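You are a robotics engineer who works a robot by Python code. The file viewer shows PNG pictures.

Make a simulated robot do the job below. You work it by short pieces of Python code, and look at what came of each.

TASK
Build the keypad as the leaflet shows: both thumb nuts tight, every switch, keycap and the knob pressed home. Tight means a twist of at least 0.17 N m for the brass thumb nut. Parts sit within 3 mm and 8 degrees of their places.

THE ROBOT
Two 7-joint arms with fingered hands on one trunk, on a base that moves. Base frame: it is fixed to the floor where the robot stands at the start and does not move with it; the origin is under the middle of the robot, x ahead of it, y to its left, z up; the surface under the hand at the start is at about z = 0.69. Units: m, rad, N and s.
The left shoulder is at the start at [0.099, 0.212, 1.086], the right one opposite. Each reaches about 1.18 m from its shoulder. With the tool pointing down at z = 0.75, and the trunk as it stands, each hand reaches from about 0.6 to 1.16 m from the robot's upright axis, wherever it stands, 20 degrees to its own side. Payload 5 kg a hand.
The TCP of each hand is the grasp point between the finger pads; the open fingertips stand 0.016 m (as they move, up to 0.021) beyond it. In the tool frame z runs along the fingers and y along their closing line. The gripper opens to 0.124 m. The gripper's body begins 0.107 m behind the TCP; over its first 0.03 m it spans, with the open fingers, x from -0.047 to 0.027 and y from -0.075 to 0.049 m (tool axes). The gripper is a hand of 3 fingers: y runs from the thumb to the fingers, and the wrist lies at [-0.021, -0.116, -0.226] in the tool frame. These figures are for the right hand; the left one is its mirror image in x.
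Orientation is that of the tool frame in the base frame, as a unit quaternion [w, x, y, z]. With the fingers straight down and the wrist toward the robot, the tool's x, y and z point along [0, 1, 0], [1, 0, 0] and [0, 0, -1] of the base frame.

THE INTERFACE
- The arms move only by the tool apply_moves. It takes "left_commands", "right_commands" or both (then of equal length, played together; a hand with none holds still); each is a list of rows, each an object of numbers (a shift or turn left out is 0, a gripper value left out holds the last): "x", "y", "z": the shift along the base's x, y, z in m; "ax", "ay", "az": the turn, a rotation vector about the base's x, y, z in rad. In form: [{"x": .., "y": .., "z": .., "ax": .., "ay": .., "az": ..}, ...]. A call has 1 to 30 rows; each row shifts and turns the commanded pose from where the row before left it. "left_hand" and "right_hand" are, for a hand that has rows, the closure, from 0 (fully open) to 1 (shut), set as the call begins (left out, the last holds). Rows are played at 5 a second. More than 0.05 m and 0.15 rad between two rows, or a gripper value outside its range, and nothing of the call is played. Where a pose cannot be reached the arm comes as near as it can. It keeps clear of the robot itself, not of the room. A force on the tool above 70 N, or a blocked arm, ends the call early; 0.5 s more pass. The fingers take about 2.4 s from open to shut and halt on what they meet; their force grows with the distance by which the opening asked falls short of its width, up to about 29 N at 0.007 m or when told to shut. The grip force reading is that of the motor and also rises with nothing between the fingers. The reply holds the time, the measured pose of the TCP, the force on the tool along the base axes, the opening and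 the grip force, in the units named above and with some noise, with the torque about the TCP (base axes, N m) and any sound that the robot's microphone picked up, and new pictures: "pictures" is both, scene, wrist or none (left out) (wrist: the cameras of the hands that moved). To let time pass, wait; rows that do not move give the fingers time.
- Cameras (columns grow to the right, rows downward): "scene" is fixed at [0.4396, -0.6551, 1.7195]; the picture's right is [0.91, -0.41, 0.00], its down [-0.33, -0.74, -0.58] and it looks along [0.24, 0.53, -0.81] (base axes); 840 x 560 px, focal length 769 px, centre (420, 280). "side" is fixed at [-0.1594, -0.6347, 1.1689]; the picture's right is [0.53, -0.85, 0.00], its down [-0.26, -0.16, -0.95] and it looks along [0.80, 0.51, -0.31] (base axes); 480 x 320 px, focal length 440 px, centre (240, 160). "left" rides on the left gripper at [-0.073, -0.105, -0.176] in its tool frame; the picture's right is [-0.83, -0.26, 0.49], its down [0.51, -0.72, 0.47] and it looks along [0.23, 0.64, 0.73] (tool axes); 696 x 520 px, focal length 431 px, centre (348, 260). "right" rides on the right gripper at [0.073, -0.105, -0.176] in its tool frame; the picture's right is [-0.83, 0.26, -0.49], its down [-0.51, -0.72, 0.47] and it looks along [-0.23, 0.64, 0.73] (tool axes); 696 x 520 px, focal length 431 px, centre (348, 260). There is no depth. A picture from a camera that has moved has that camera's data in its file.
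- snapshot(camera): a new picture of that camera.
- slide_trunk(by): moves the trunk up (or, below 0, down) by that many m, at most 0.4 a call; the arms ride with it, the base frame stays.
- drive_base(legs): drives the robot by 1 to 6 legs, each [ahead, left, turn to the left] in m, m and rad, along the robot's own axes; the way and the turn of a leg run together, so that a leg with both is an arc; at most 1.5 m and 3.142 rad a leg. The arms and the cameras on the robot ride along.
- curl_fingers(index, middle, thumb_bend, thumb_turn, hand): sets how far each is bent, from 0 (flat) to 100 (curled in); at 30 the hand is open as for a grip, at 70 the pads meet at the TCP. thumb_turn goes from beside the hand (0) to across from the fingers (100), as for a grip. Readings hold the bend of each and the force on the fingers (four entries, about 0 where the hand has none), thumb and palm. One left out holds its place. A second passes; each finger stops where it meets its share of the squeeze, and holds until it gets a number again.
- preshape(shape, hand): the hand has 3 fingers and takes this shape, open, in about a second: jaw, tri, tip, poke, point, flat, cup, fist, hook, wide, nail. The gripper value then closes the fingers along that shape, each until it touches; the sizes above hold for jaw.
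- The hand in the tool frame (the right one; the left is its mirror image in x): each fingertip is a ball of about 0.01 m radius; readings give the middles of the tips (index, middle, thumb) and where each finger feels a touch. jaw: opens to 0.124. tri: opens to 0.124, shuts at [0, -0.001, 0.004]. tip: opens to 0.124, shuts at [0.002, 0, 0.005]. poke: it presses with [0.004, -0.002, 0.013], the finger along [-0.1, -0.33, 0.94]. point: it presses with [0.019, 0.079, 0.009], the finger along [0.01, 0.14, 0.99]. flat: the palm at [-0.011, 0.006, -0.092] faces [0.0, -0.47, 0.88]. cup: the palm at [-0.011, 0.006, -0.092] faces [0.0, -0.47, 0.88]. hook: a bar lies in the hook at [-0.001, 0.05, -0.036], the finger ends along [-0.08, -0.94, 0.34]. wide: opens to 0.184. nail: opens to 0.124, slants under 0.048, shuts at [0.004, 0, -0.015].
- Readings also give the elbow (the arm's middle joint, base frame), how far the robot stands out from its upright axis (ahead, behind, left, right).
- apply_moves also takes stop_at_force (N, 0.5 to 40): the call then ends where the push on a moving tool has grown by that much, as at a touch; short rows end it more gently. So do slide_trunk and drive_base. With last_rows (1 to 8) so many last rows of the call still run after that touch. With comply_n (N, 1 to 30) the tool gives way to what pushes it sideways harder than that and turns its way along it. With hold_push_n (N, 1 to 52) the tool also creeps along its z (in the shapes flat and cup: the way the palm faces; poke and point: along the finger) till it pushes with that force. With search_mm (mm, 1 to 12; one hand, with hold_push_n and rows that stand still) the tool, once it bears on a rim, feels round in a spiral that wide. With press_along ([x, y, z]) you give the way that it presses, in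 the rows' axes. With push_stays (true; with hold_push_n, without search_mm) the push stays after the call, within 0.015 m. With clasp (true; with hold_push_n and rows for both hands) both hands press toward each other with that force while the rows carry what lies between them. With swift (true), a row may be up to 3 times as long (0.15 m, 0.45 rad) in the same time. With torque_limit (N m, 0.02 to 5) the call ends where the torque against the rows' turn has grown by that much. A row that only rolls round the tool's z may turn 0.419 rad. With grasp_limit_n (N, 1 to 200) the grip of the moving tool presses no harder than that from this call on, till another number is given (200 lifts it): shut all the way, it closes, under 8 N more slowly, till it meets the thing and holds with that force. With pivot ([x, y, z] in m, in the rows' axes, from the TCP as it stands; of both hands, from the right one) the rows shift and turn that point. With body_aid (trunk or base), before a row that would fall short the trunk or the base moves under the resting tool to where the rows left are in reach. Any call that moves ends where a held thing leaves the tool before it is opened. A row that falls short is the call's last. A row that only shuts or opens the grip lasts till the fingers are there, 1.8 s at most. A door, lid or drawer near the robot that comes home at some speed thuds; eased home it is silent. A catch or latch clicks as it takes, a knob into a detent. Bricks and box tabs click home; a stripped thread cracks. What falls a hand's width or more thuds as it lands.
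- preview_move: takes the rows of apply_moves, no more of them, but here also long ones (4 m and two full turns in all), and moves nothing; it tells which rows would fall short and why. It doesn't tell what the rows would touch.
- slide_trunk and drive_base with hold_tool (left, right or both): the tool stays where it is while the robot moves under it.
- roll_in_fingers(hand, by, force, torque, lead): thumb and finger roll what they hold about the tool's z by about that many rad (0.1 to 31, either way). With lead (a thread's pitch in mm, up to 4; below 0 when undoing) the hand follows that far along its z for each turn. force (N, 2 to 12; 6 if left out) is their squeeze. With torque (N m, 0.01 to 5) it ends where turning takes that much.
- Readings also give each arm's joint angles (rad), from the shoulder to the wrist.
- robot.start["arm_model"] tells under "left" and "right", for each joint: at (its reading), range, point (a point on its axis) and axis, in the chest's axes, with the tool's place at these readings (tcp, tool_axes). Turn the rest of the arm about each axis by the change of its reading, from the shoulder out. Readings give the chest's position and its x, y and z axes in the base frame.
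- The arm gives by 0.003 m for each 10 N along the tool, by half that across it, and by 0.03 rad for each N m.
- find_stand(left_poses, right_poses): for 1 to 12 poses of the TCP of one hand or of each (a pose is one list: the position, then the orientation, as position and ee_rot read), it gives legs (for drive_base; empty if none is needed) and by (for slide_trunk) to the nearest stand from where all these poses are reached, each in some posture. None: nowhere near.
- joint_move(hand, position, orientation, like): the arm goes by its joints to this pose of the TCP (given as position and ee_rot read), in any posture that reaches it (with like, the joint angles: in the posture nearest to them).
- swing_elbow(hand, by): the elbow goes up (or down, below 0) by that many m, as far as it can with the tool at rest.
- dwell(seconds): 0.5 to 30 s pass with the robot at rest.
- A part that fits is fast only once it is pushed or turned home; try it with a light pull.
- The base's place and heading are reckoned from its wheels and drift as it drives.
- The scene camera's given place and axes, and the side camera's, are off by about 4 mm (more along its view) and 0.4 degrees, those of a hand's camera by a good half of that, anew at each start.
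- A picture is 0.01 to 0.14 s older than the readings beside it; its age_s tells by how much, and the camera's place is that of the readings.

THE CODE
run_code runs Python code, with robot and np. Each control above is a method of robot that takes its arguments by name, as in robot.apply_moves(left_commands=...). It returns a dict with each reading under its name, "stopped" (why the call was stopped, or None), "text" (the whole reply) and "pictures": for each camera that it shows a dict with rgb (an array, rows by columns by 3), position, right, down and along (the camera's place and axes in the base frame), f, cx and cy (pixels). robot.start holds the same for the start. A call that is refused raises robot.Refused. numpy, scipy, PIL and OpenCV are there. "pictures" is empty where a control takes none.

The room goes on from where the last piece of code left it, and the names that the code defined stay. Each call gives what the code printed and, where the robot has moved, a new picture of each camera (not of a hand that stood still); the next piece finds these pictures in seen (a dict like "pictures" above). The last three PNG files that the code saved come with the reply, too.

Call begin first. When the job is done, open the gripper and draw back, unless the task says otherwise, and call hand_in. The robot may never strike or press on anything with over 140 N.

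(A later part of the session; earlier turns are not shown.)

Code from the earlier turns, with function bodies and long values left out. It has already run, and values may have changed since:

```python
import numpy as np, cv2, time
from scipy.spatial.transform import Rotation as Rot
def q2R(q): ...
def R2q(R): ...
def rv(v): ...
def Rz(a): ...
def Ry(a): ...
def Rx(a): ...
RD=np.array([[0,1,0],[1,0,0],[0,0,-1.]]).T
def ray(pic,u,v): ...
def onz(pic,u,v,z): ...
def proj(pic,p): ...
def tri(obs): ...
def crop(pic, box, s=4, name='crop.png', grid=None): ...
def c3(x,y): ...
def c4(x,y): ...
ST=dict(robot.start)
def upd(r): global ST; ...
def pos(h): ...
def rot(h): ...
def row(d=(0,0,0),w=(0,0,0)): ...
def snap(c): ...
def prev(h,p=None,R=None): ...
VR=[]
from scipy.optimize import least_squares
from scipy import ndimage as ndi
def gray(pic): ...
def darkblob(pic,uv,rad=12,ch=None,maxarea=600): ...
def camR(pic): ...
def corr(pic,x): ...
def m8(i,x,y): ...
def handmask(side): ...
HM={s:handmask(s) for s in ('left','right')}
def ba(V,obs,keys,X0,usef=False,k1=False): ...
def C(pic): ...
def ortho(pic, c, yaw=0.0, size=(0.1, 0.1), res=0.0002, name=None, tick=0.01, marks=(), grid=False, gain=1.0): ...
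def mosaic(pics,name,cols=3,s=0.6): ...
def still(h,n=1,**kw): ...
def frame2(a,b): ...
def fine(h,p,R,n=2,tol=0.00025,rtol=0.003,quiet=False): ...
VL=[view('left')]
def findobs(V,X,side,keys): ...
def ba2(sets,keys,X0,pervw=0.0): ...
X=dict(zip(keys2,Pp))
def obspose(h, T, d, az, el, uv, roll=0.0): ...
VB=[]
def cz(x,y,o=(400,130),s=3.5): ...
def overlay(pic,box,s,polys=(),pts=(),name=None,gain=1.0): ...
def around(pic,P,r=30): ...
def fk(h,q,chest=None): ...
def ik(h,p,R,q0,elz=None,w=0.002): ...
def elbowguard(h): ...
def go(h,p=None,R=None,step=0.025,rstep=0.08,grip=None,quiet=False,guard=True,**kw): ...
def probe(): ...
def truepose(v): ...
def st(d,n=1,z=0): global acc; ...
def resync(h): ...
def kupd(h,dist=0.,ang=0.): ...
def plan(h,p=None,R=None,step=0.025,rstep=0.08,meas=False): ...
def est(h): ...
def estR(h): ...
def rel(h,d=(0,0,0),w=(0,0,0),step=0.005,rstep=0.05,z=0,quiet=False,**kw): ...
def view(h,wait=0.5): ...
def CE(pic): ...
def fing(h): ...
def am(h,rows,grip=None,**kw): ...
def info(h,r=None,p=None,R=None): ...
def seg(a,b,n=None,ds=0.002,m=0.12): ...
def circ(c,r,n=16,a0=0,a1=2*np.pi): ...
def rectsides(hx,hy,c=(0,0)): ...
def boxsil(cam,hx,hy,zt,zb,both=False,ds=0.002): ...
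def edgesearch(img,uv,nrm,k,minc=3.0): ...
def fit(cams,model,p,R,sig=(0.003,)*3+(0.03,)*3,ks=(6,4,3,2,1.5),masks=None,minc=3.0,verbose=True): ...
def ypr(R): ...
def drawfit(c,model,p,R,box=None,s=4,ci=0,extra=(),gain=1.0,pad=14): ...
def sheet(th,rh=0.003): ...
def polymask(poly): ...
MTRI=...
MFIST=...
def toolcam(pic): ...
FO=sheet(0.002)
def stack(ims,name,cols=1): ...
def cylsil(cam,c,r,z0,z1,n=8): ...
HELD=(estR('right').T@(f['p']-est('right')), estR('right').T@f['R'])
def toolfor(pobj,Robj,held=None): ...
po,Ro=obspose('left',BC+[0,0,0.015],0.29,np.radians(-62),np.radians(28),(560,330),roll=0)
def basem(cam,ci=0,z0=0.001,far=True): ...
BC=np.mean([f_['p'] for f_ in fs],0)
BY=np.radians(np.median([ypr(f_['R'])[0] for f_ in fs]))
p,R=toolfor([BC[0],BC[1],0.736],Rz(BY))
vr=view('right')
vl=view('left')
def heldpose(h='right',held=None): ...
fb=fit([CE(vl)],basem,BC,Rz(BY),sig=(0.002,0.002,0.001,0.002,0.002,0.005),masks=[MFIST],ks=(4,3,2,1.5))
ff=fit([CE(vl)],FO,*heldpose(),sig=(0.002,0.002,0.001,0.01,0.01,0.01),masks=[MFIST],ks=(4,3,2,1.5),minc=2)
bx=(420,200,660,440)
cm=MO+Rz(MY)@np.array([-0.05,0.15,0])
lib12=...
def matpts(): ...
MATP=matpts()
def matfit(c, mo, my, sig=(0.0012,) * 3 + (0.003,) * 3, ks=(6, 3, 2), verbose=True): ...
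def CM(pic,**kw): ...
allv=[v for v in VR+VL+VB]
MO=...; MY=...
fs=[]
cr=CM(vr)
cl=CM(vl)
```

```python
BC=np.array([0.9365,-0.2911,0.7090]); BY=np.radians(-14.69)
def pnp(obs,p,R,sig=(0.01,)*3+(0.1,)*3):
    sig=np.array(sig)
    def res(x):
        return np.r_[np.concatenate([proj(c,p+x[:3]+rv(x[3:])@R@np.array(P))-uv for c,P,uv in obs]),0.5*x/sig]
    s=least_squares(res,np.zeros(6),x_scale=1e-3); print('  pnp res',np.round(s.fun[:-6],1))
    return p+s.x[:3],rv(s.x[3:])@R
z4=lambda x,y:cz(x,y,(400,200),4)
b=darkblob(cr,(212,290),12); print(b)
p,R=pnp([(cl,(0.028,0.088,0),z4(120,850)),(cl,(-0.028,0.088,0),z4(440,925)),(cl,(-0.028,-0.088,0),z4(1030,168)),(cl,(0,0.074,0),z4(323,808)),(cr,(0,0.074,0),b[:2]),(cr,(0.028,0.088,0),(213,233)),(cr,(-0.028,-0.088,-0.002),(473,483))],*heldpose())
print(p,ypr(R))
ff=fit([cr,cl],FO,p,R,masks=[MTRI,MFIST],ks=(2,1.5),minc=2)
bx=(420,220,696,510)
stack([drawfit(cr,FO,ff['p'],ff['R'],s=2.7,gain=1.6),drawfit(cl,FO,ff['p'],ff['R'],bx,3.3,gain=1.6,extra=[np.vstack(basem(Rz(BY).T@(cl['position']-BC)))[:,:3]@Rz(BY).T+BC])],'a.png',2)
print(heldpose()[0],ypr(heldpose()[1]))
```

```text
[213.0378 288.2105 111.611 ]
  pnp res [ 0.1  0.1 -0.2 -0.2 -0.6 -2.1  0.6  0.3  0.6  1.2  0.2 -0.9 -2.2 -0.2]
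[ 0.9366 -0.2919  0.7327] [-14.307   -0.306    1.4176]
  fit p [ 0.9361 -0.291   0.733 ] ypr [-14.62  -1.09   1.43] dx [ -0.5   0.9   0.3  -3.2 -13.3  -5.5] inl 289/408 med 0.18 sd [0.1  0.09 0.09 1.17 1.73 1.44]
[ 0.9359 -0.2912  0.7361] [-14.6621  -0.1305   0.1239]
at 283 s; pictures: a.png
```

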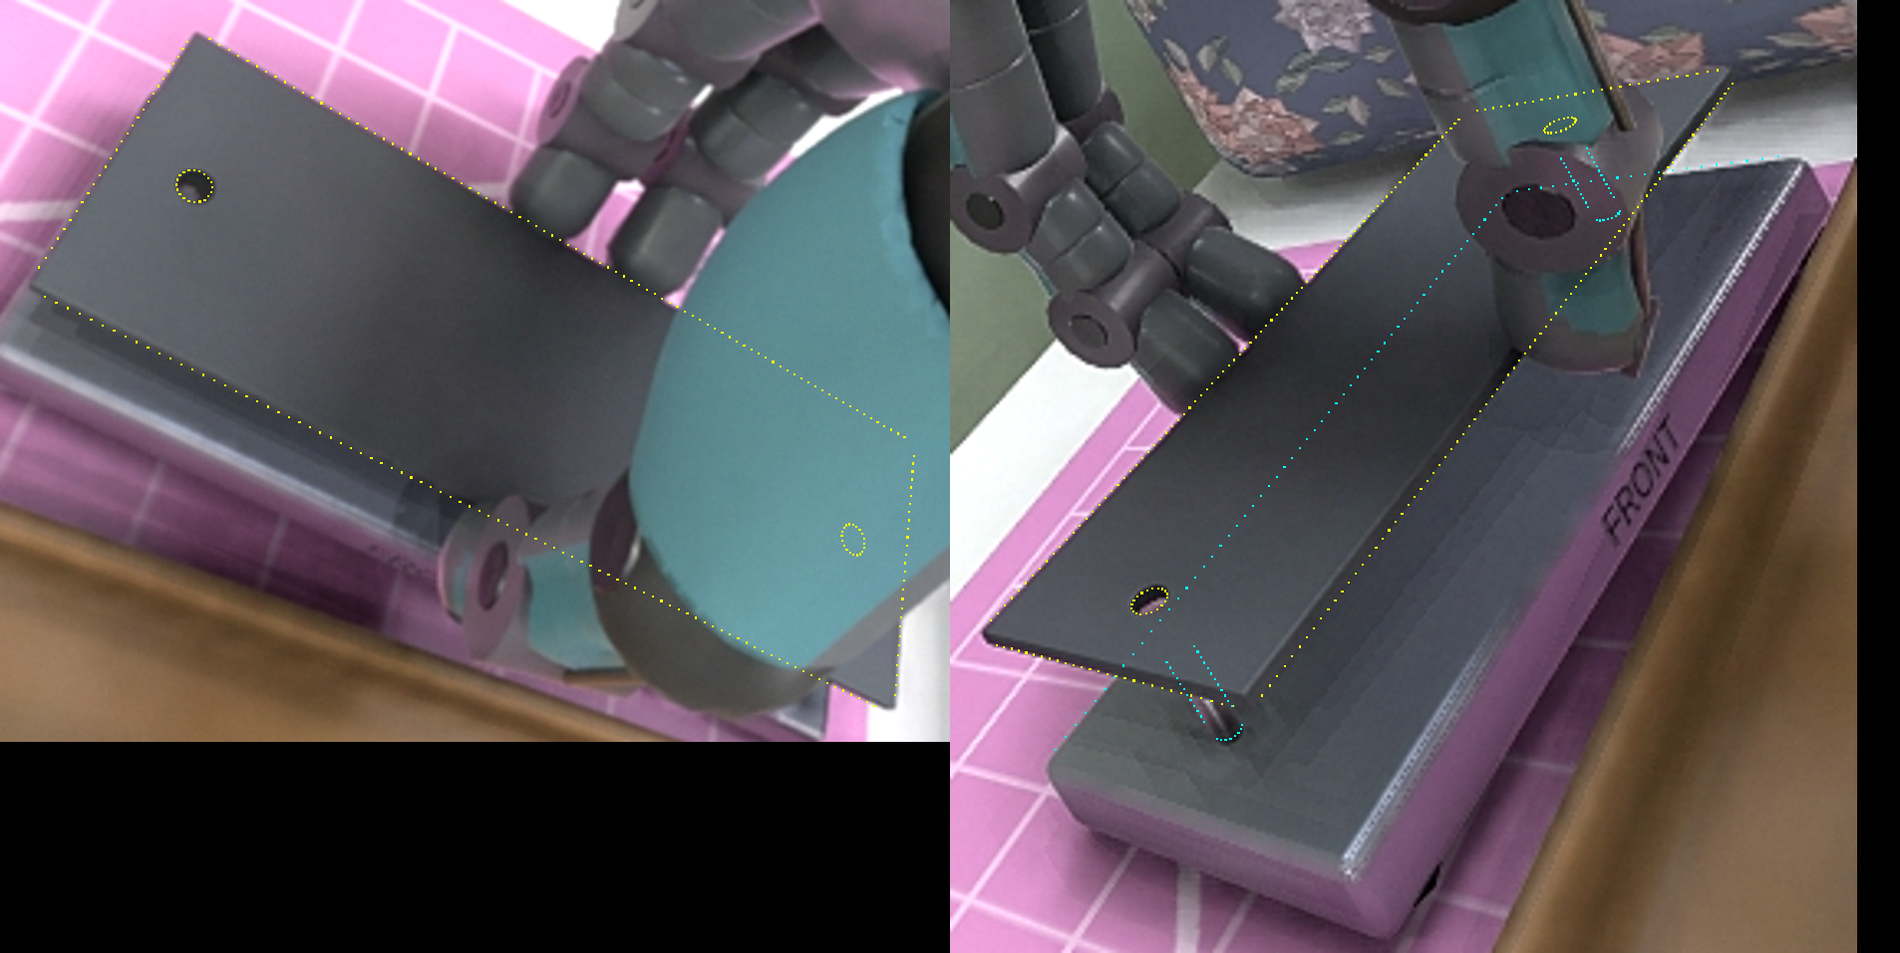

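```python
def align(h,f,pt,Rt,tcp=None,**kw):
    # move the hand so that the held thing, seen at f, comes to (pt,Rt)
    dR=Rt@f['R'].T; t=est(h) if tcp is None else tcp
    d=np.asarray(pt)+dR@(t-f['p'])-t; w=Rot.from_matrix(dR).as_rotvec()
    print('  align d',np.round(d*1000,2),'w',np.round(w,4))
    return rel(h,d,w,step=0.003,rstep=0.02,**kw)
align('right',ff,[BC[0],BC[1],0.7335],Rz(BY))
r=rel('right',(0,0,-0.010),step=0.0012,stop_at_force=2.0); fing('right')
vr=view('right',0); vl=view('left',0)
stack([crop(vr,(130,200,500,510),2.5,None),crop(vl,(420,220,696,510),3.3,None)],'a.png',2)
```

```text
align d [0.63 0.03 0.52] w [-0.0194  0.0247 -0.0015]
R t=284.0 p=[ 0.9362 -0.2912  0.7415] est=[ 0.9378 -0.2917  0.7417] F=[0.5, 0.0, -1.1] T=[-0.02, 0.03, 0.0] gap=0.0506 gf=6.1 elz=1.06 |right_touch: [[0.0125, 0.0268, 0.0059], [-0.0127, 0.0277, 0.0058], [0.0003, -0.0272, 0.0068]]
R t=286.2 p=[ 0.9377 -0.2925  0.7304] est=[ 0.9378 -0.292   0.7313] F=[-0.1, 0.0, -0.4] T=[0.0, -0.01, 0.03] gap=0.0494 gf=6.3 elz=1.06 |right_touch: [[0.0128, 0.0269, 0.0045], [-0.0127, 0.0264, 0.0057], [0.0006, -0.0288, 0.0079]]
  tips [[0.0129, 0.0343, 0.0051], [-0.012, 0.0344, 0.0039], [0.0013, -0.0367, 0.0041]] forces [3.1, 2.2, 0.0, 0.0, 4.9, 0.0] gap 0.0494 gf 6.3
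at 286 s; pictures: scene, right, side, a.png
```

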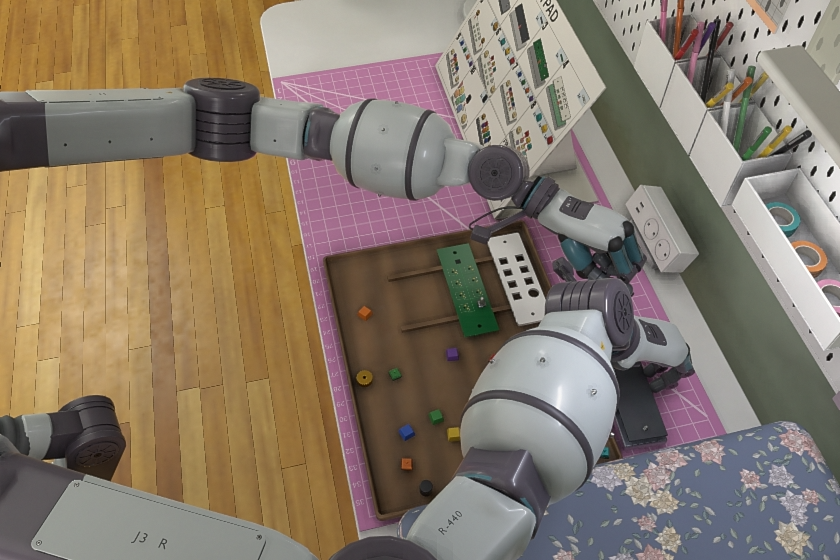

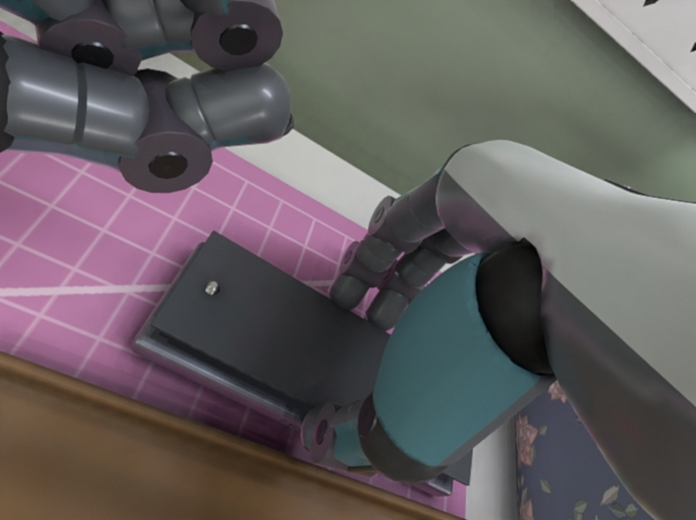

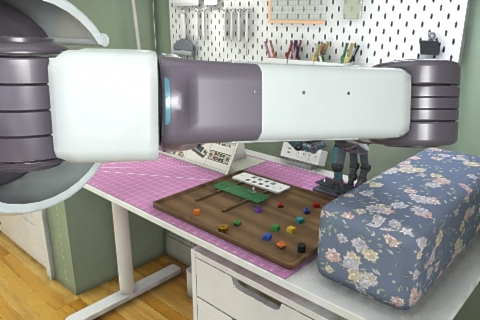

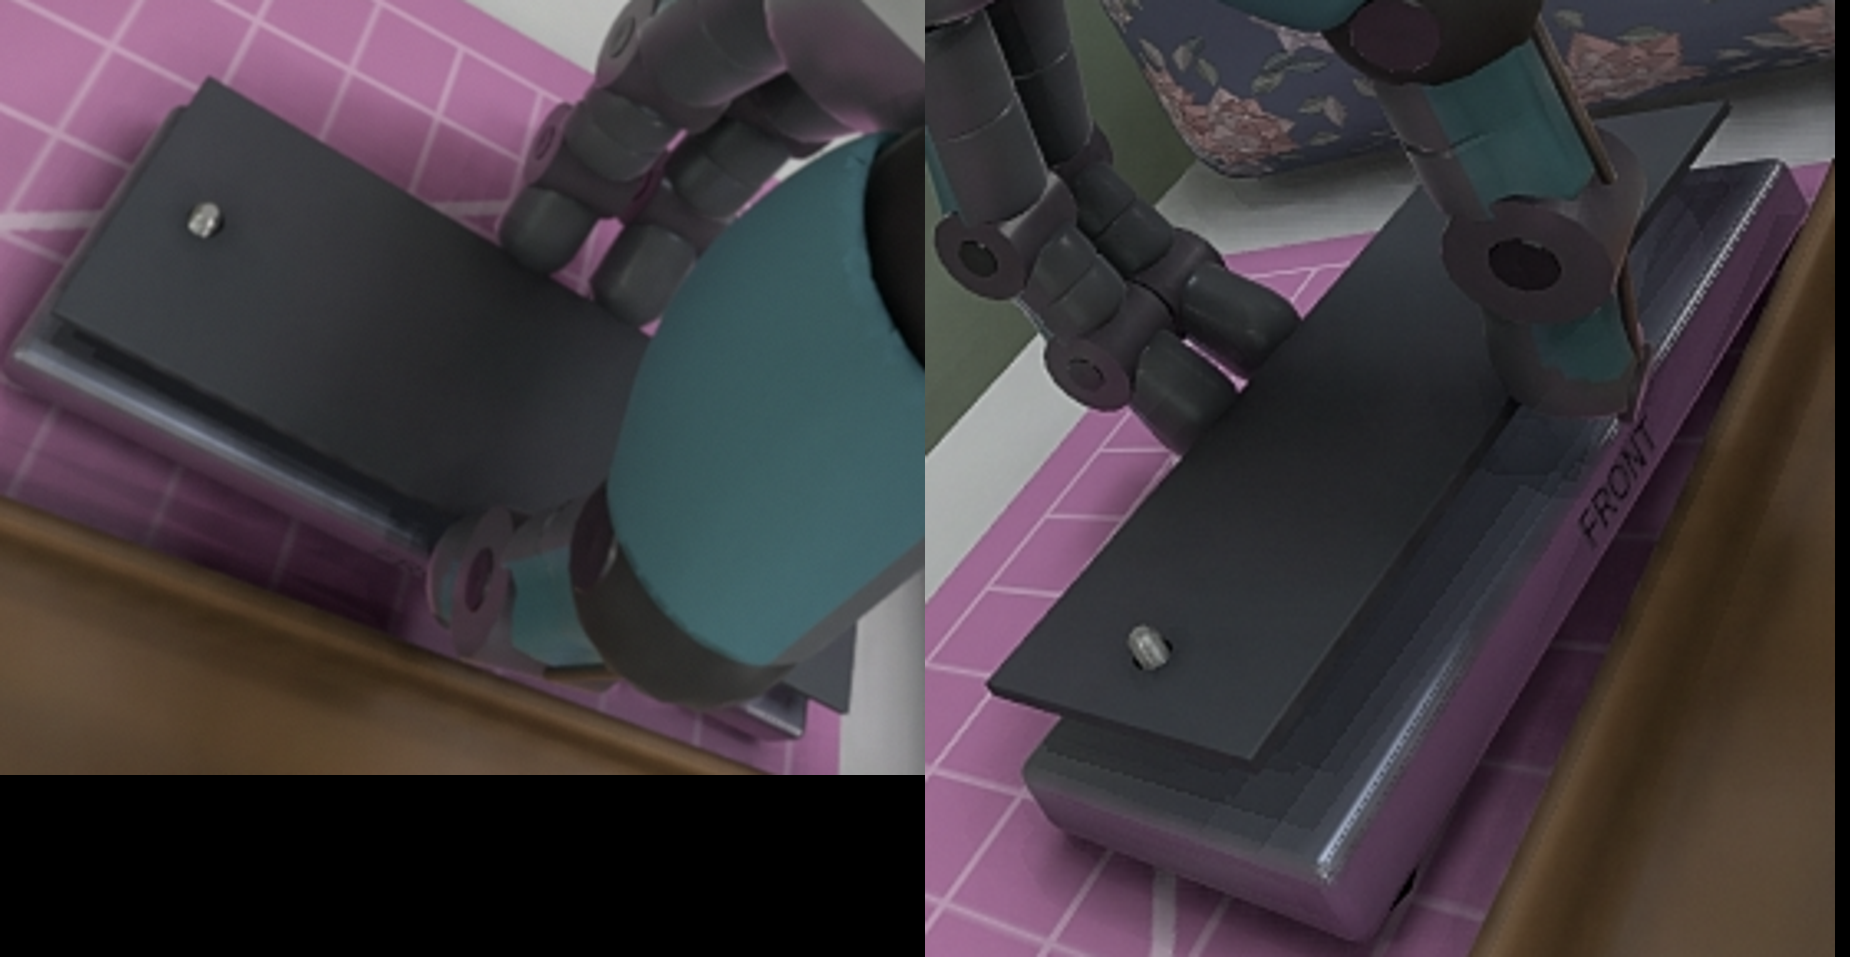

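```python
r=rel('right',(0,0,-0.011),step=0.0012,stop_at_force=2.0); fing('right')
vl1=view('left',0)
r=still('right',4,grip=0.5); info('right',r)
r=rel('right',(0,0,0.06),step=0.01)
vr=view('right'); vl=view('left',0)
stack([crop(vl1,(420,220,696,510),3.3,None),crop(vl,(420,220,696,510),3.3,None)],'a.png',2)
cr=CM(vr); cl=CM(vl)
ff=fit([cl],FO,BC+[0,0,0.002],Rz(BY),masks=[MFIST],ks=(3,2,1.5),minc=2)
```

```text
R t=287.5 p=[ 0.9393 -0.2922  0.7287] est=[ 0.9378 -0.292   0.7287] F=[3.8, -0.2, -0.8] T=[0.04, -0.04, -0.06] gap=0.0427 gf=5.9 elz=1.06 STOPPED: stopped in row 4 (right hand): the force on the tool changed by as much as was asked |right_touch: [[0.0121, 0.0246, 0.0058], [-0.0116, 0.0238, 0.0061], [-0.007, -0.0305, 0.0151]] |stopped in row 4 (right hand): the force on the tool changed by as much as was asked; the commanded pose now lies on the row's line, as far along as the tool got
  tips [[0.0115, 0.0312, 0.0048], [-0.0117, 0.0326, 0.005], [0.0009, -0.029, 0.003]] forces [3.9, 2.4, 0.0, 0.1, 3.1, 0.1] gap 0.0427 gf 5.9
R t=289.5 p=[ 0.9377 -0.2916  0.73  ] est=[ 0.9378 -0.2918  0.7291] F=[-0.1, -0.4, 0.4] T=[0.0, -0.01, -0.01] gap=0.0617 gf=0.2 elz=1.06 |left_mean force: [-0.13, -0.16, 0.04] |right_mean force: [0.92, -0.17, -0.18]
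R t=291.1 p=[ 0.937  -0.2908  0.7881] est=[ 0.9375 -0.2914  0.7887] F=[-0.6, 0.0, 1.3] T=[0.01, -0.04, -0.01] gap=0.0617 gf=0.1 elz=1.09
  mat x [ 0.7 -0.4 -0.6  0.8  1.6 -0.1] n 160 med 0.17 sd [0.46 0.45 0.28 1.46 1.59 0.64]
  mat x [ 0.7  0.7  0.2  1.6  0.  -0.3] n 128 med 0.10 sd [0.46 0.29 0.48 0.93 1.35 1.11]
  fit p [ 0.9358 -0.2896  0.7118] ypr [-14.75  -0.     0.  ] dx [-0.7  1.5  0.8 -0.  -0.  -1. ] inl 261/272 med 0.06 sd [0.37 0.54 0.44 2.93 2.39 2.65]
at 292 s; pictures: scene, right, side, a.png
```

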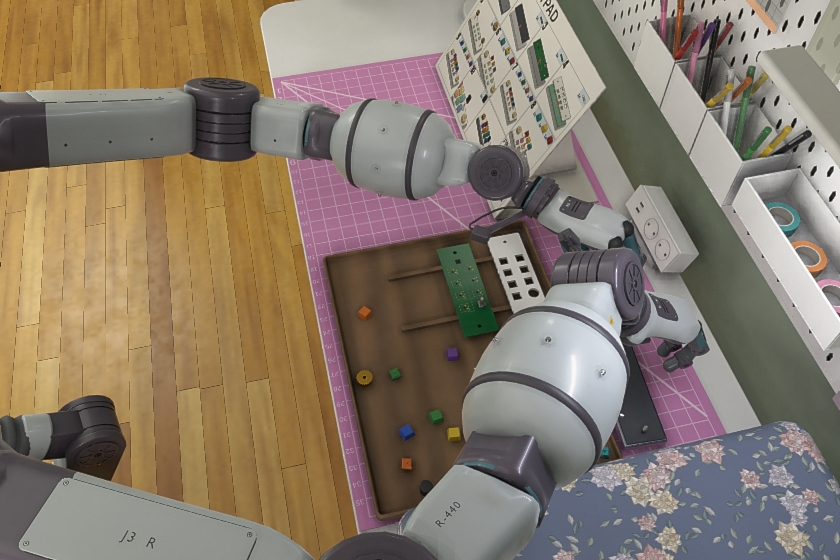

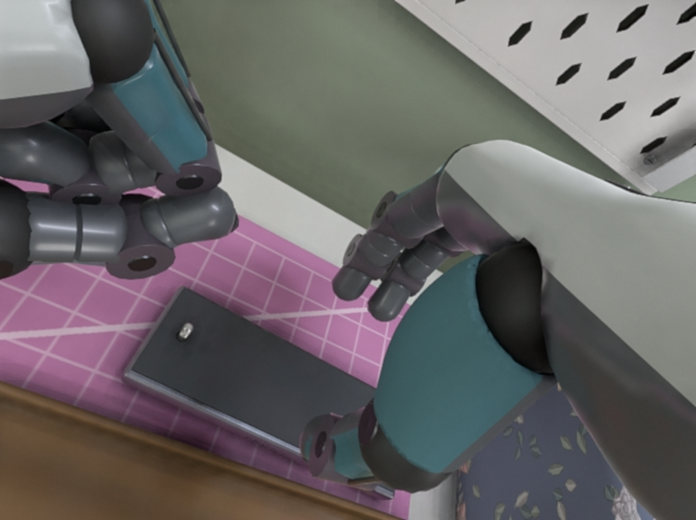

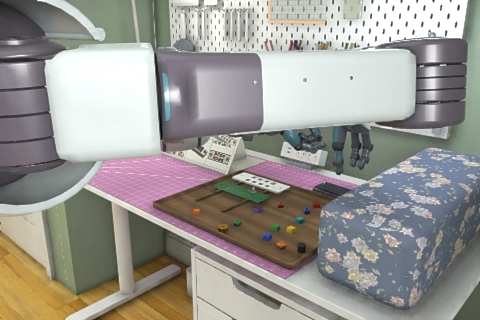

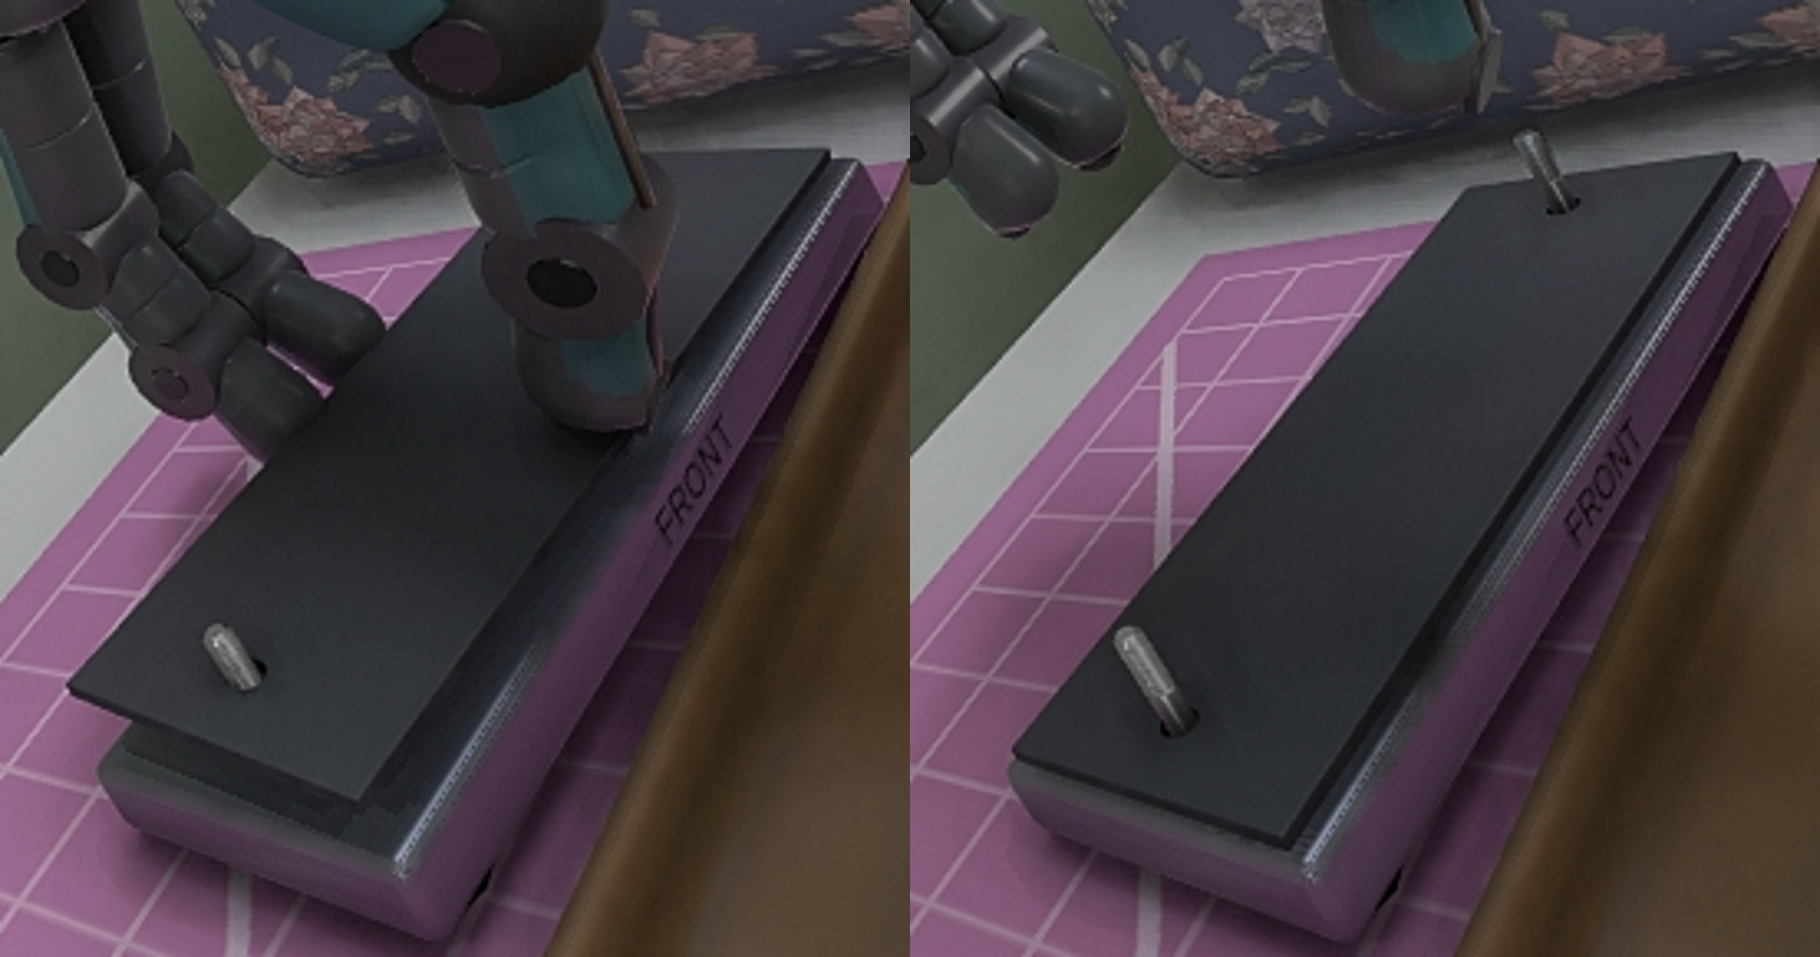

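```python
OBS_BASE=(po,Ro)
PC,PY=frame2(X['pc1'],X['pc2']); LC,LY=frame2(X['pl1'],X['pl2']); print(PC,np.degrees(PY),LC,np.degrees(LY))
go('left',np.array([0.88,-0.05,0.84]),Ro)
pL,RL=obspose('left',PC+[-0.03,0,0],0.33,np.radians(-75),np.radians(25),(560,330),roll=0)
go('left',pL,RL)
Rp=Rz(PY)@RD
off=Rz(PY)@np.array([-0.001,-0.002,0])
go('right',np.array([PC[0],PC[1],0.775])+off,Rp,grip=0.49)
go('right',np.array([PC[0],PC[1],0.735])+off,Rp,step=0.01)
vr=view('right'); vl=view('left',0)
def pcbm(cam,ci=0):
    out=sheet(0.0016)(cam)
    for a,b,n in rectsides(0.0043,0.0045,(0.0002,0.0546)): out.append(seg([*a,0.0005],[*b,0.0005],n=4))
    return out
cr=CM(vr); cl=CM(vl)
MOPEN=polymask([(696,190),(600,170),(500,130),(450,140),(385,190),(335,260),(322,305),(372,335),(365,395),(300,410),(295,470),(420,500),(450,490),(560,390),(640,520),(696,520)])
fp_=fit([CE(vr)],pcbm,PC,Rz(PY),sig=(0.003,0.003,0.001,0.002,0.002,0.02),masks=[MOPEN])
stack([drawfit(CE(vr),pcbm,fp_['p'],fp_['R'],s=2.7),crop(vl,(400,220,696,510),3,None)],'a.png',2)
```

```text
[ 0.8002 -0.0343  0.7071] -10.540143764482472 [ 0.8854 -0.0499  0.7105] -10.57112501789529
L t=293.7 p=[ 0.8798 -0.0495  0.8427] est=[ 0.8798 -0.0496  0.842 ] F=[0.3, 0.0, 0.1] T=[0.0, 0.02, -0.01] gap=0.0000 gf=0.0 elz=0.93 eR=[-0.004, 0.001, 0.006]
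yaw,pitch [-69.7479 -44.2797] cam [0.6927 0.2546 0.8466] tcp [0.8298 0.0941 0.7946] wrist [0.7661 0.3273 0.8754]
L t=295.5 p=[0.8287 0.0933 0.7942] est=[0.8289 0.0935 0.7943] F=[0.0, 1.0, -0.4] T=[-0.02, 0.04, -0.03] gap=0.0000 gf=0.1 elz=0.84 eR=[-0.001, -0.006, 0.001]
R t=299.2 p=[ 0.8012 -0.0369  0.7762] est=[ 0.7998 -0.0369  0.7759] F=[0.1, 0.5, 0.8] T=[0.0, 0.04, -0.01] gap=0.0626 gf=0.1 elz=1.08 eR=[-0.003, 0.0, -0.0]
R t=300.7 p=[ 0.7993 -0.0364  0.7352] est=[ 0.799  -0.0362  0.7351] F=[-0.4, 0.5, -0.4] T=[-0.03, 0.02, 0.01] gap=0.0626 gf=0.0 elz=1.05 eR=[-0.001, 0.002, -0.0]
  mat x [ 0.6  0.   0.5  0.8  3.1 -0.2] n 280 med 0.14 sd [0.17 0.29 0.37 0.89 0.96 0.53]
  mat x [ 1.   0.6 -1.1  1.5  3.5 -0.5] n 164 med 0.09 sd [0.27 0.39 0.53 0.8  1.01 0.84]
  fit p [ 0.8011 -0.0343  0.7061] ypr [-10.52   0.03   0.  ] dx [ 1.  -0.  -1.1  0.2  0.5  0.3] inl 147/162 med 0.17 sd [0.23 0.07 0.4  1.95 1.95 2.08]
at 301 s; pictures: scene, right, left, side, a.png
```

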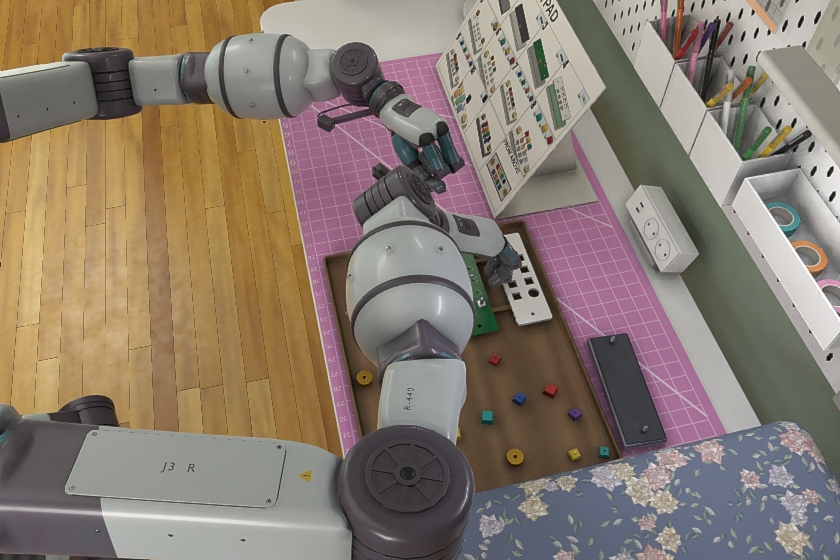

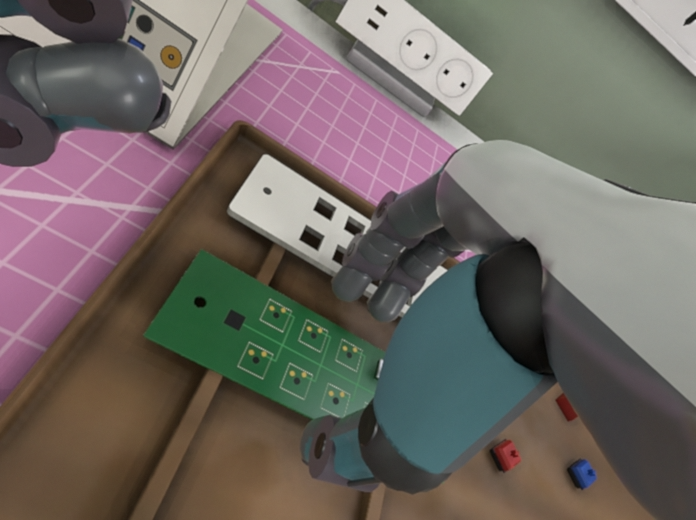

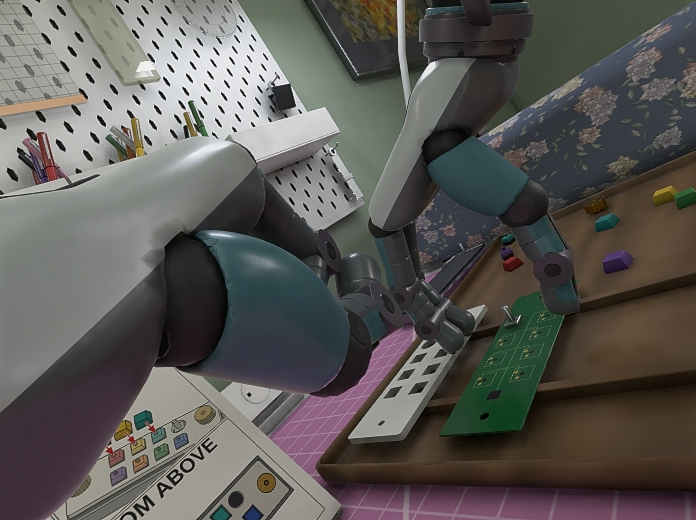

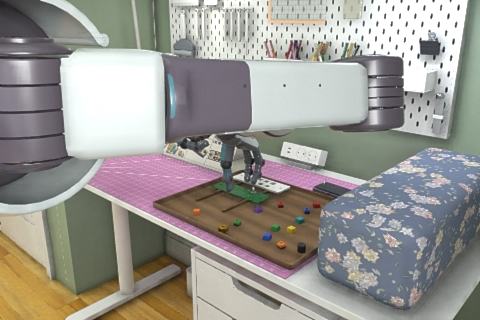

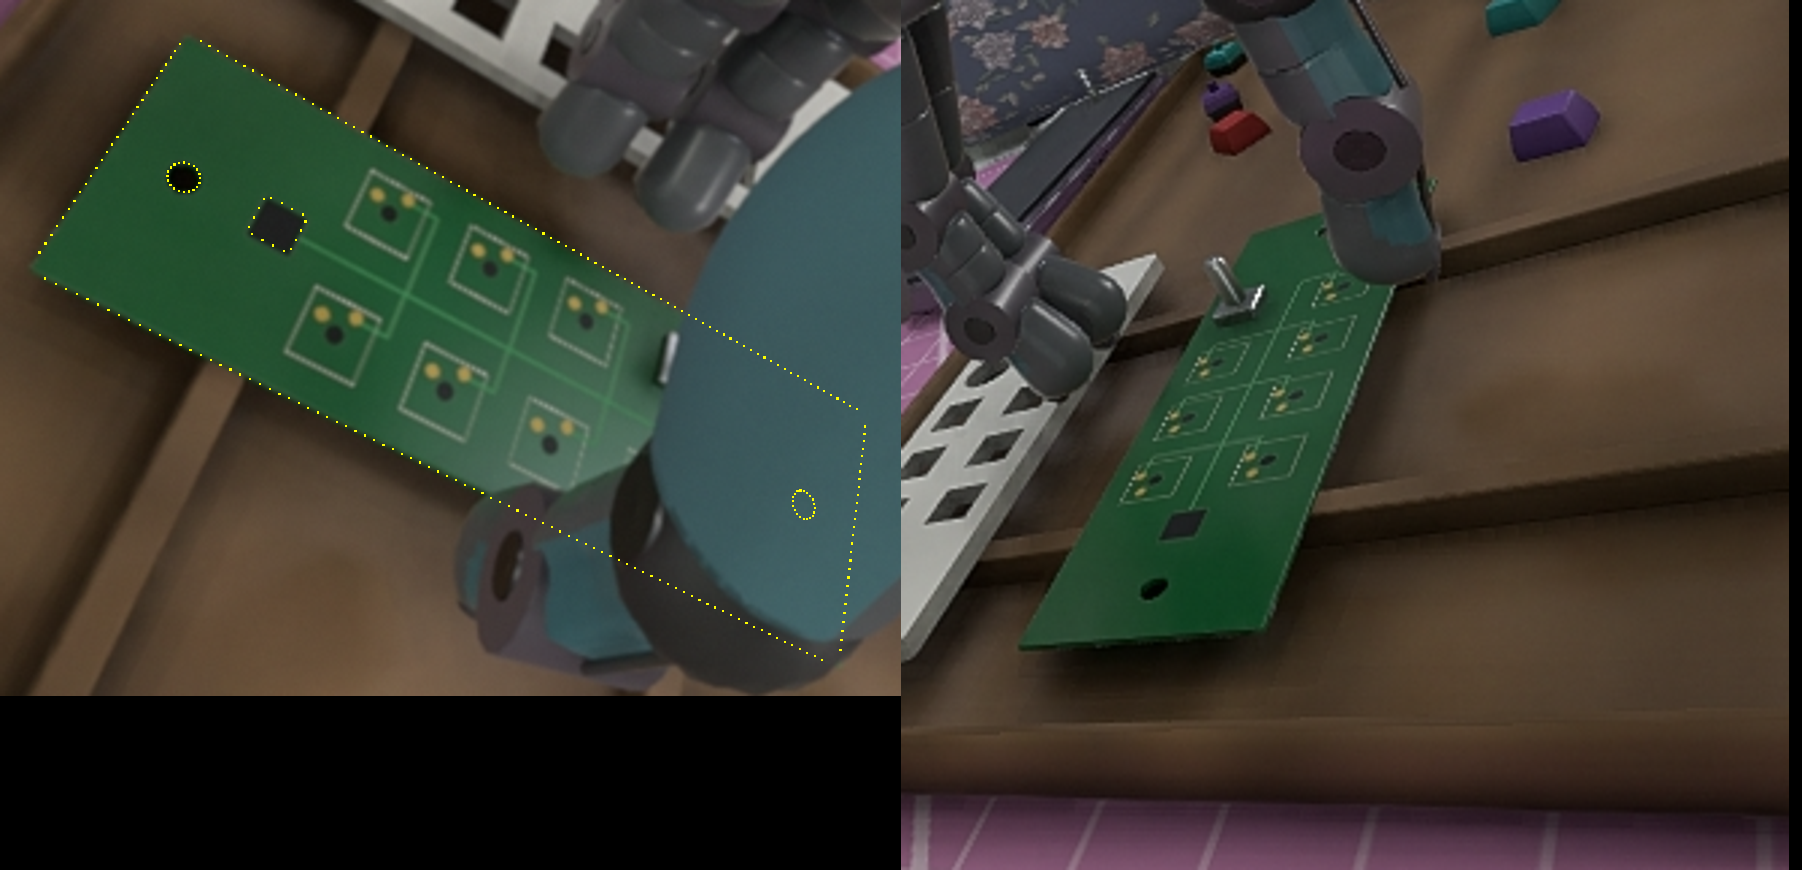

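```python
def pcbm(cam,ci=0):
    out=sheet(0.0016)(cam)
    for a,b,n in rectsides(0.0043,0.0045,(0.0002,0.0546)): out.append(seg([*a,0.0005],[*b,0.0005],n=4))
    for x in (0.014,-0.014):
        for y in (0.036,0.012,-0.012,-0.036):
            if x>0 and y<-0.03: continue
            out+=[circ((x+0.00254,y+0.00381,0),0.0016,8),circ((x+0.00508,y-0.00254,0),0.0016,8)]
    return out
go('right',np.array([PC[0],PC[1],0.720])+off+[0.0005,0,0],Rp,step=0.005)
r=rel('right',(0,0,-0.0105),step=0.0012,stop_at_force=4.0); fing('right')
r=still('right',4,grip=1.0,grasp_limit_n=4); info('right',r); fing('right')
def inhand(model,p,R,mask=MTRI,v=None,**kw):
    v=v or view('right',0); c=toolcam(v)
    f=fit([c],model,p,R,masks=[mask],verbose=False,**kw)
    print('  t=%.1f inhand'%ST['time_s'],np.round(f['p']*1000,2),'ypr',np.round(ypr(RD@f['R']),2),'inl %d/%d'%(f['inl'],f['n']),'gap',ST['right_finger_gap'],'sd',np.round(f['sd']*1000,1))
    return f
Rt=estR('right'); fi=inhand(pcbm,Rt.T@(PC-est('right')),Rt.T@Rz(PY),ks=(5,3,2,1.5))
r=rel('right',(0,0,0.005),step=0.0025); fing('right')
for i in range(5):
    fi=inhand(pcbm,fi['p'],fi['R'],ks=(3,2,1.5)); upd(robot.dwell(seconds=1.0))
vl=view('left',0); crop(vl,(400,220,696,510),3,'a.png')
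```

```text
R t=302.3 p=[ 0.7987 -0.0356  0.7188] est=[ 0.7991 -0.0359  0.7196] F=[-0.6, 0.5, -0.4] T=[0.0, -0.01, 0.0] gap=0.0626 gf=0.1 elz=1.05 eR=[-0.001, 0.002, -0.0]
R t=304.4 p=[ 0.7969 -0.0356  0.7137] est=[ 0.7991 -0.0359  0.7137] F=[1.2, -0.1, 0.3] T=[0.02, -0.02, -0.01] gap=0.0632 gf=0.0 elz=1.04 STOPPED: stopped in row 8 (right hand): the force on the tool changed by as much as was asked |right_touch: [[0.0167, 0.0433, 0.0167], None, None] |stopped in row 8 (right hand): the force on the tool changed by as much as was asked; the commanded pose now lies on the row's line, as far along as the tool got
  tips [[0.0119, 0.041, 0.0049], [-0.0129, 0.0419, 0.0053], [-0.0001, -0.0433, 0.0028]] forces [0.3, 0.0, 0.1, 0.0, 0.1, 0.1] gap 0.0632 gf 0.0
R t=305.8 p=[ 0.7957 -0.0358  0.7144] est=[ 0.798  -0.0359  0.7139] F=[0.7, -0.3, 1.2] T=[0.0, 0.02, 0.01] gap=0.0507 gf=3.9 elz=1.04 |left_mean force: [0.06, 0.19, 0.16] |right_mean force: [0.18, 0.17, 0.95] |right_touch: [[0.0121, 0.0271, 0.0077], [-0.0116, 0.0271, 0.0066], [0.0, -0.0293, 0.0073]]
  tips [[0.0112, 0.0343, 0.0047], [-0.0122, 0.0342, 0.0054], [0.0005, -0.0369, 0.0042]] forces [1.7, 1.9, 0.1, 0.0, 3.6, 0.0] gap 0.0507 gf 3.9
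  t=305.8 inhand [ 1.67 -0.99  5.04] ypr [ 0.43 -4.9   0.09] inl 130/235 gap 0.0507 sd [0.1 0.1 0.3 8.8 4.7 2.1]
R t=306.7 p=[ 0.7974 -0.0346  0.7179] est=[ 0.7978 -0.0355  0.7187] F=[0.3, 0.9, 1.7] T=[0.0, 0.09, -0.01] gap=0.0489 gf=3.7 elz=1.04 |right_touch: [[0.0128, 0.0251, 0.0065], [-0.0121, 0.0251, 0.0066], [-0.0004, -0.0309, 0.0118]]
  tips [[0.012, 0.0323, 0.0045], [-0.0112, 0.0331, 0.0053], [0.0002, -0.0352, 0.0034]] forces [1.1, 0.9, 0.0, 0.0, 2.7, 0.0] gap 0.0489 gf 3.7
  t=306.7 inhand [ 1.74 -1.29  5.88] ypr [ 0.38 -4.65 -0.56] inl 79/236 gap 0.0489 sd [ 0.1  0.3  0.5 11.3  9.3  4.9]
  t=307.7 inhand [ 1.22 -1.37  5.58] ypr [ 0.09 -5.97 -0.16] inl 51/236 gap 0.0393 sd [ 0.1  0.3  0.5 16.4 14.9  6.2]
  t=308.8 inhand [ 1.07 -1.03  6.14] ypr [ 0.23 -6.92  2.16] inl 51/232 gap 0.038 sd [ 0.1  0.3  0.4 15.2  7.8  5.5]
  t=309.8 inhand [ 1.05 -1.14  5.9 ] ypr [ 0.31 -6.98  2.38] inl 47/232 gap 0.038 sd [ 0.1  0.3  0.4 16.2  6.9  5.5]
  t=310.8 inhand [ 1.04 -1.22  5.9 ] ypr [ 0.27 -6.85  2.43] inl 48/232 gap 0.038 sd [ 0.1  0.3  0.4 15.4  6.9  5.6]
at 312 s; pictures: scene, right, side, a.png
```

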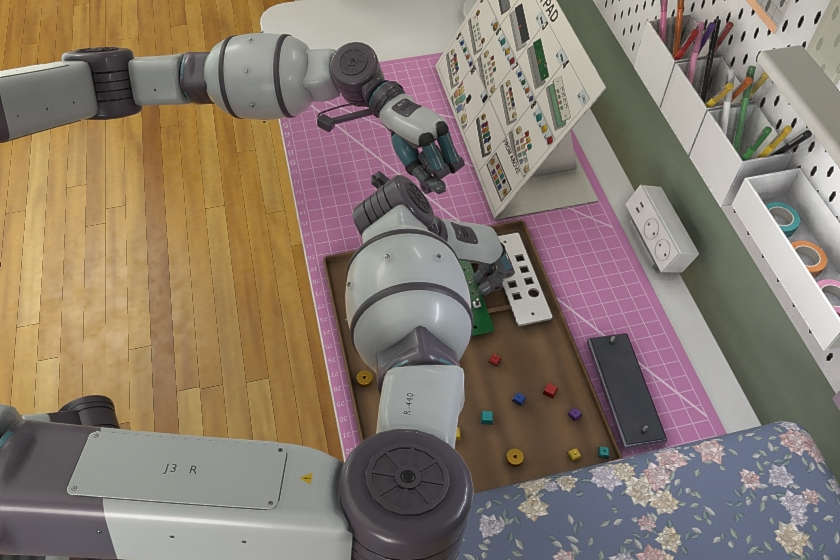

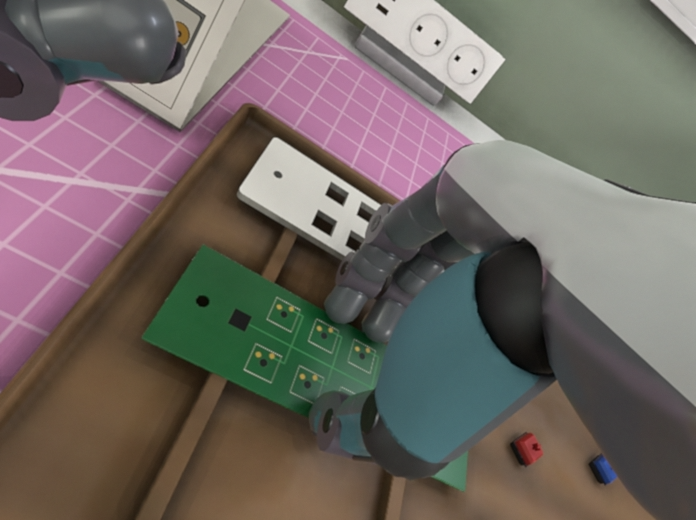

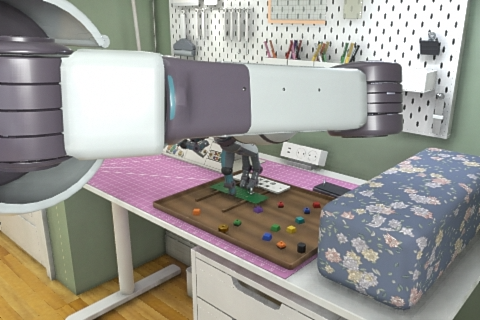

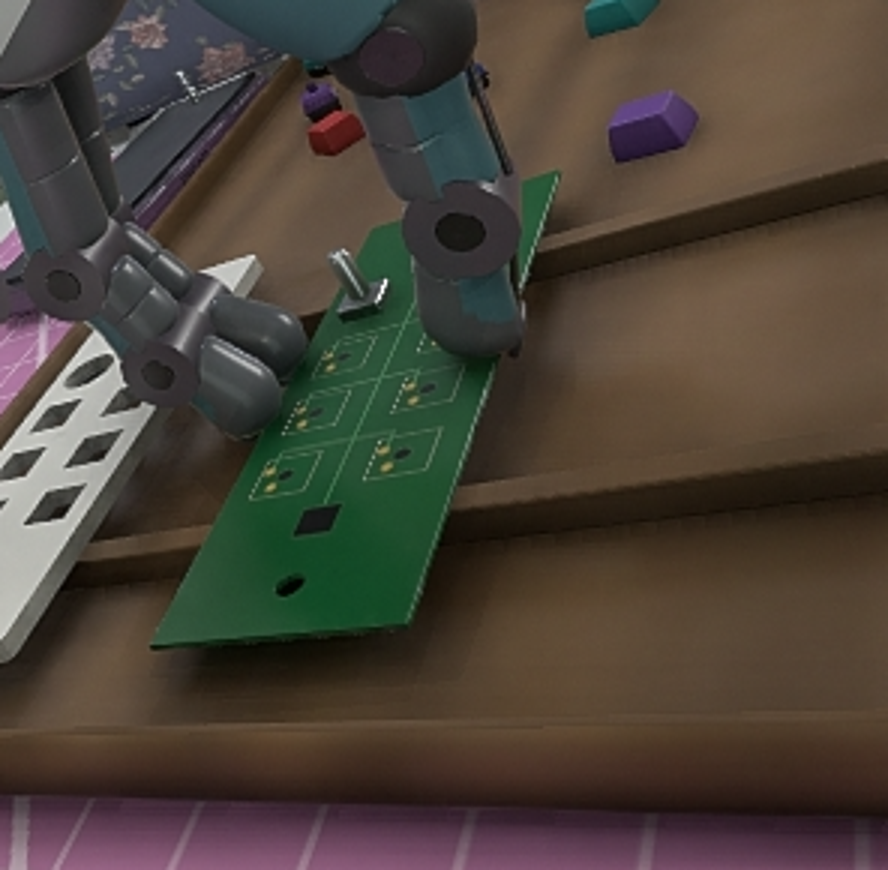

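```python
fing('right'); print(ST.get('right_touch'))
r=rel('right',(0,0,0.003),step=0.003)
r=still('right',3,grip=0.49); info('right',r)
go('right',np.array([PC[0]-0.01,PC[1]-0.03,0.78]),Rp,step=0.01)
vr=view('right'); vl=view('left',0); cr=CM(vr); cl=CM(vl)
b1=darkblob(cr,proj(cr,X['pc1']-[0.006,0,0]),16); b2=darkblob(cl,proj(cl,X['pc2']-[0.006,0,0]),10); print(b1,b2)
h1=onz(cr,*b1[:2],0.7073); print(h1,X['pc1'])
fp_=fit([cr,cl],pcbm,PC+h1-X['pc1'],Rz(PY),sig=(0.003,0.003,0.001,0.002,0.002,0.03),masks=[MOPEN,MFIST])
stack([drawfit(cr,pcbm,fp_['p'],fp_['R'],s=2.7),drawfit(cl,pcbm,fp_['p'],fp_['R'],s=4)],'a.png',2)
```

```text
tips [[0.0121, 0.0265, 0.0046], [-0.0121, 0.0264, 0.0044], [0.0002, -0.03, 0.003]] forces [1.5, 3.0, 0.0, 0.1, 3.9, 0.0] gap 0.038 gf 4.3
[[0.0123, 0.0232, 0.0134], [-0.0125, 0.0236, 0.0137], [-0.0052, -0.0318, 0.0129]]
R t=312.4 p=[ 0.7968 -0.036   0.7211] est=[ 0.7976 -0.0356  0.7215] F=[0.3, 0.6, -0.8] T=[0.01, -0.01, 0.03] gap=0.0376 gf=3.8 elz=1.04 |right_touch: [None, [-0.0072, 0.0237, 0.0151], [-0.005, -0.0308, 0.013]]
R t=313.7 p=[ 0.7969 -0.036   0.7213] est=[ 0.7976 -0.0356  0.7215] F=[0.2, 0.5, 0.1] T=[-0.03, -0.03, -0.02] gap=0.0611 gf=0.0 elz=1.04 |left_mean force: [0.12, -0.09, 0.03] |right_mean force: [0.04, 0.06, -0.07]
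R t=315.6 p=[ 0.7894 -0.0649  0.7789] est=[ 0.7899 -0.0645  0.7796] F=[0.4, 0.1, -0.4] T=[0.02, -0.02, -0.02] gap=0.0611 gf=0.1 elz=1.07 eR=[0.002, 0.001, -0.0]
  mat x [ 0.2  0.4  0.4  2.7  1.5 -0.3] n 318 med 0.10 sd [0.23 0.4  0.39 0.94 0.95 0.64]
  mat x [ 1.1  0.6 -1.1  1.4  3.7 -0.5] n 166 med 0.09 sd [0.27 0.39 0.54 0.8  1.01 0.84]
[131.1085 312.2973  91.4102] [547.6659 293.9473  11.2324]
[0.8059 0.0404 0.7073] [0.8137 0.0385 0.707 ]
  fit p [ 0.7943 -0.0325  0.7059] ypr [-9.58  0.12  0.1 ] dx [ 2.  -0.2 -1.5  2.2  1.8 16.8] inl 537/727 med 0.29 sd [0.05 0.06 0.07 1.02 1.52 0.99]
at 316 s; pictures: scene, right, side, a.png
```

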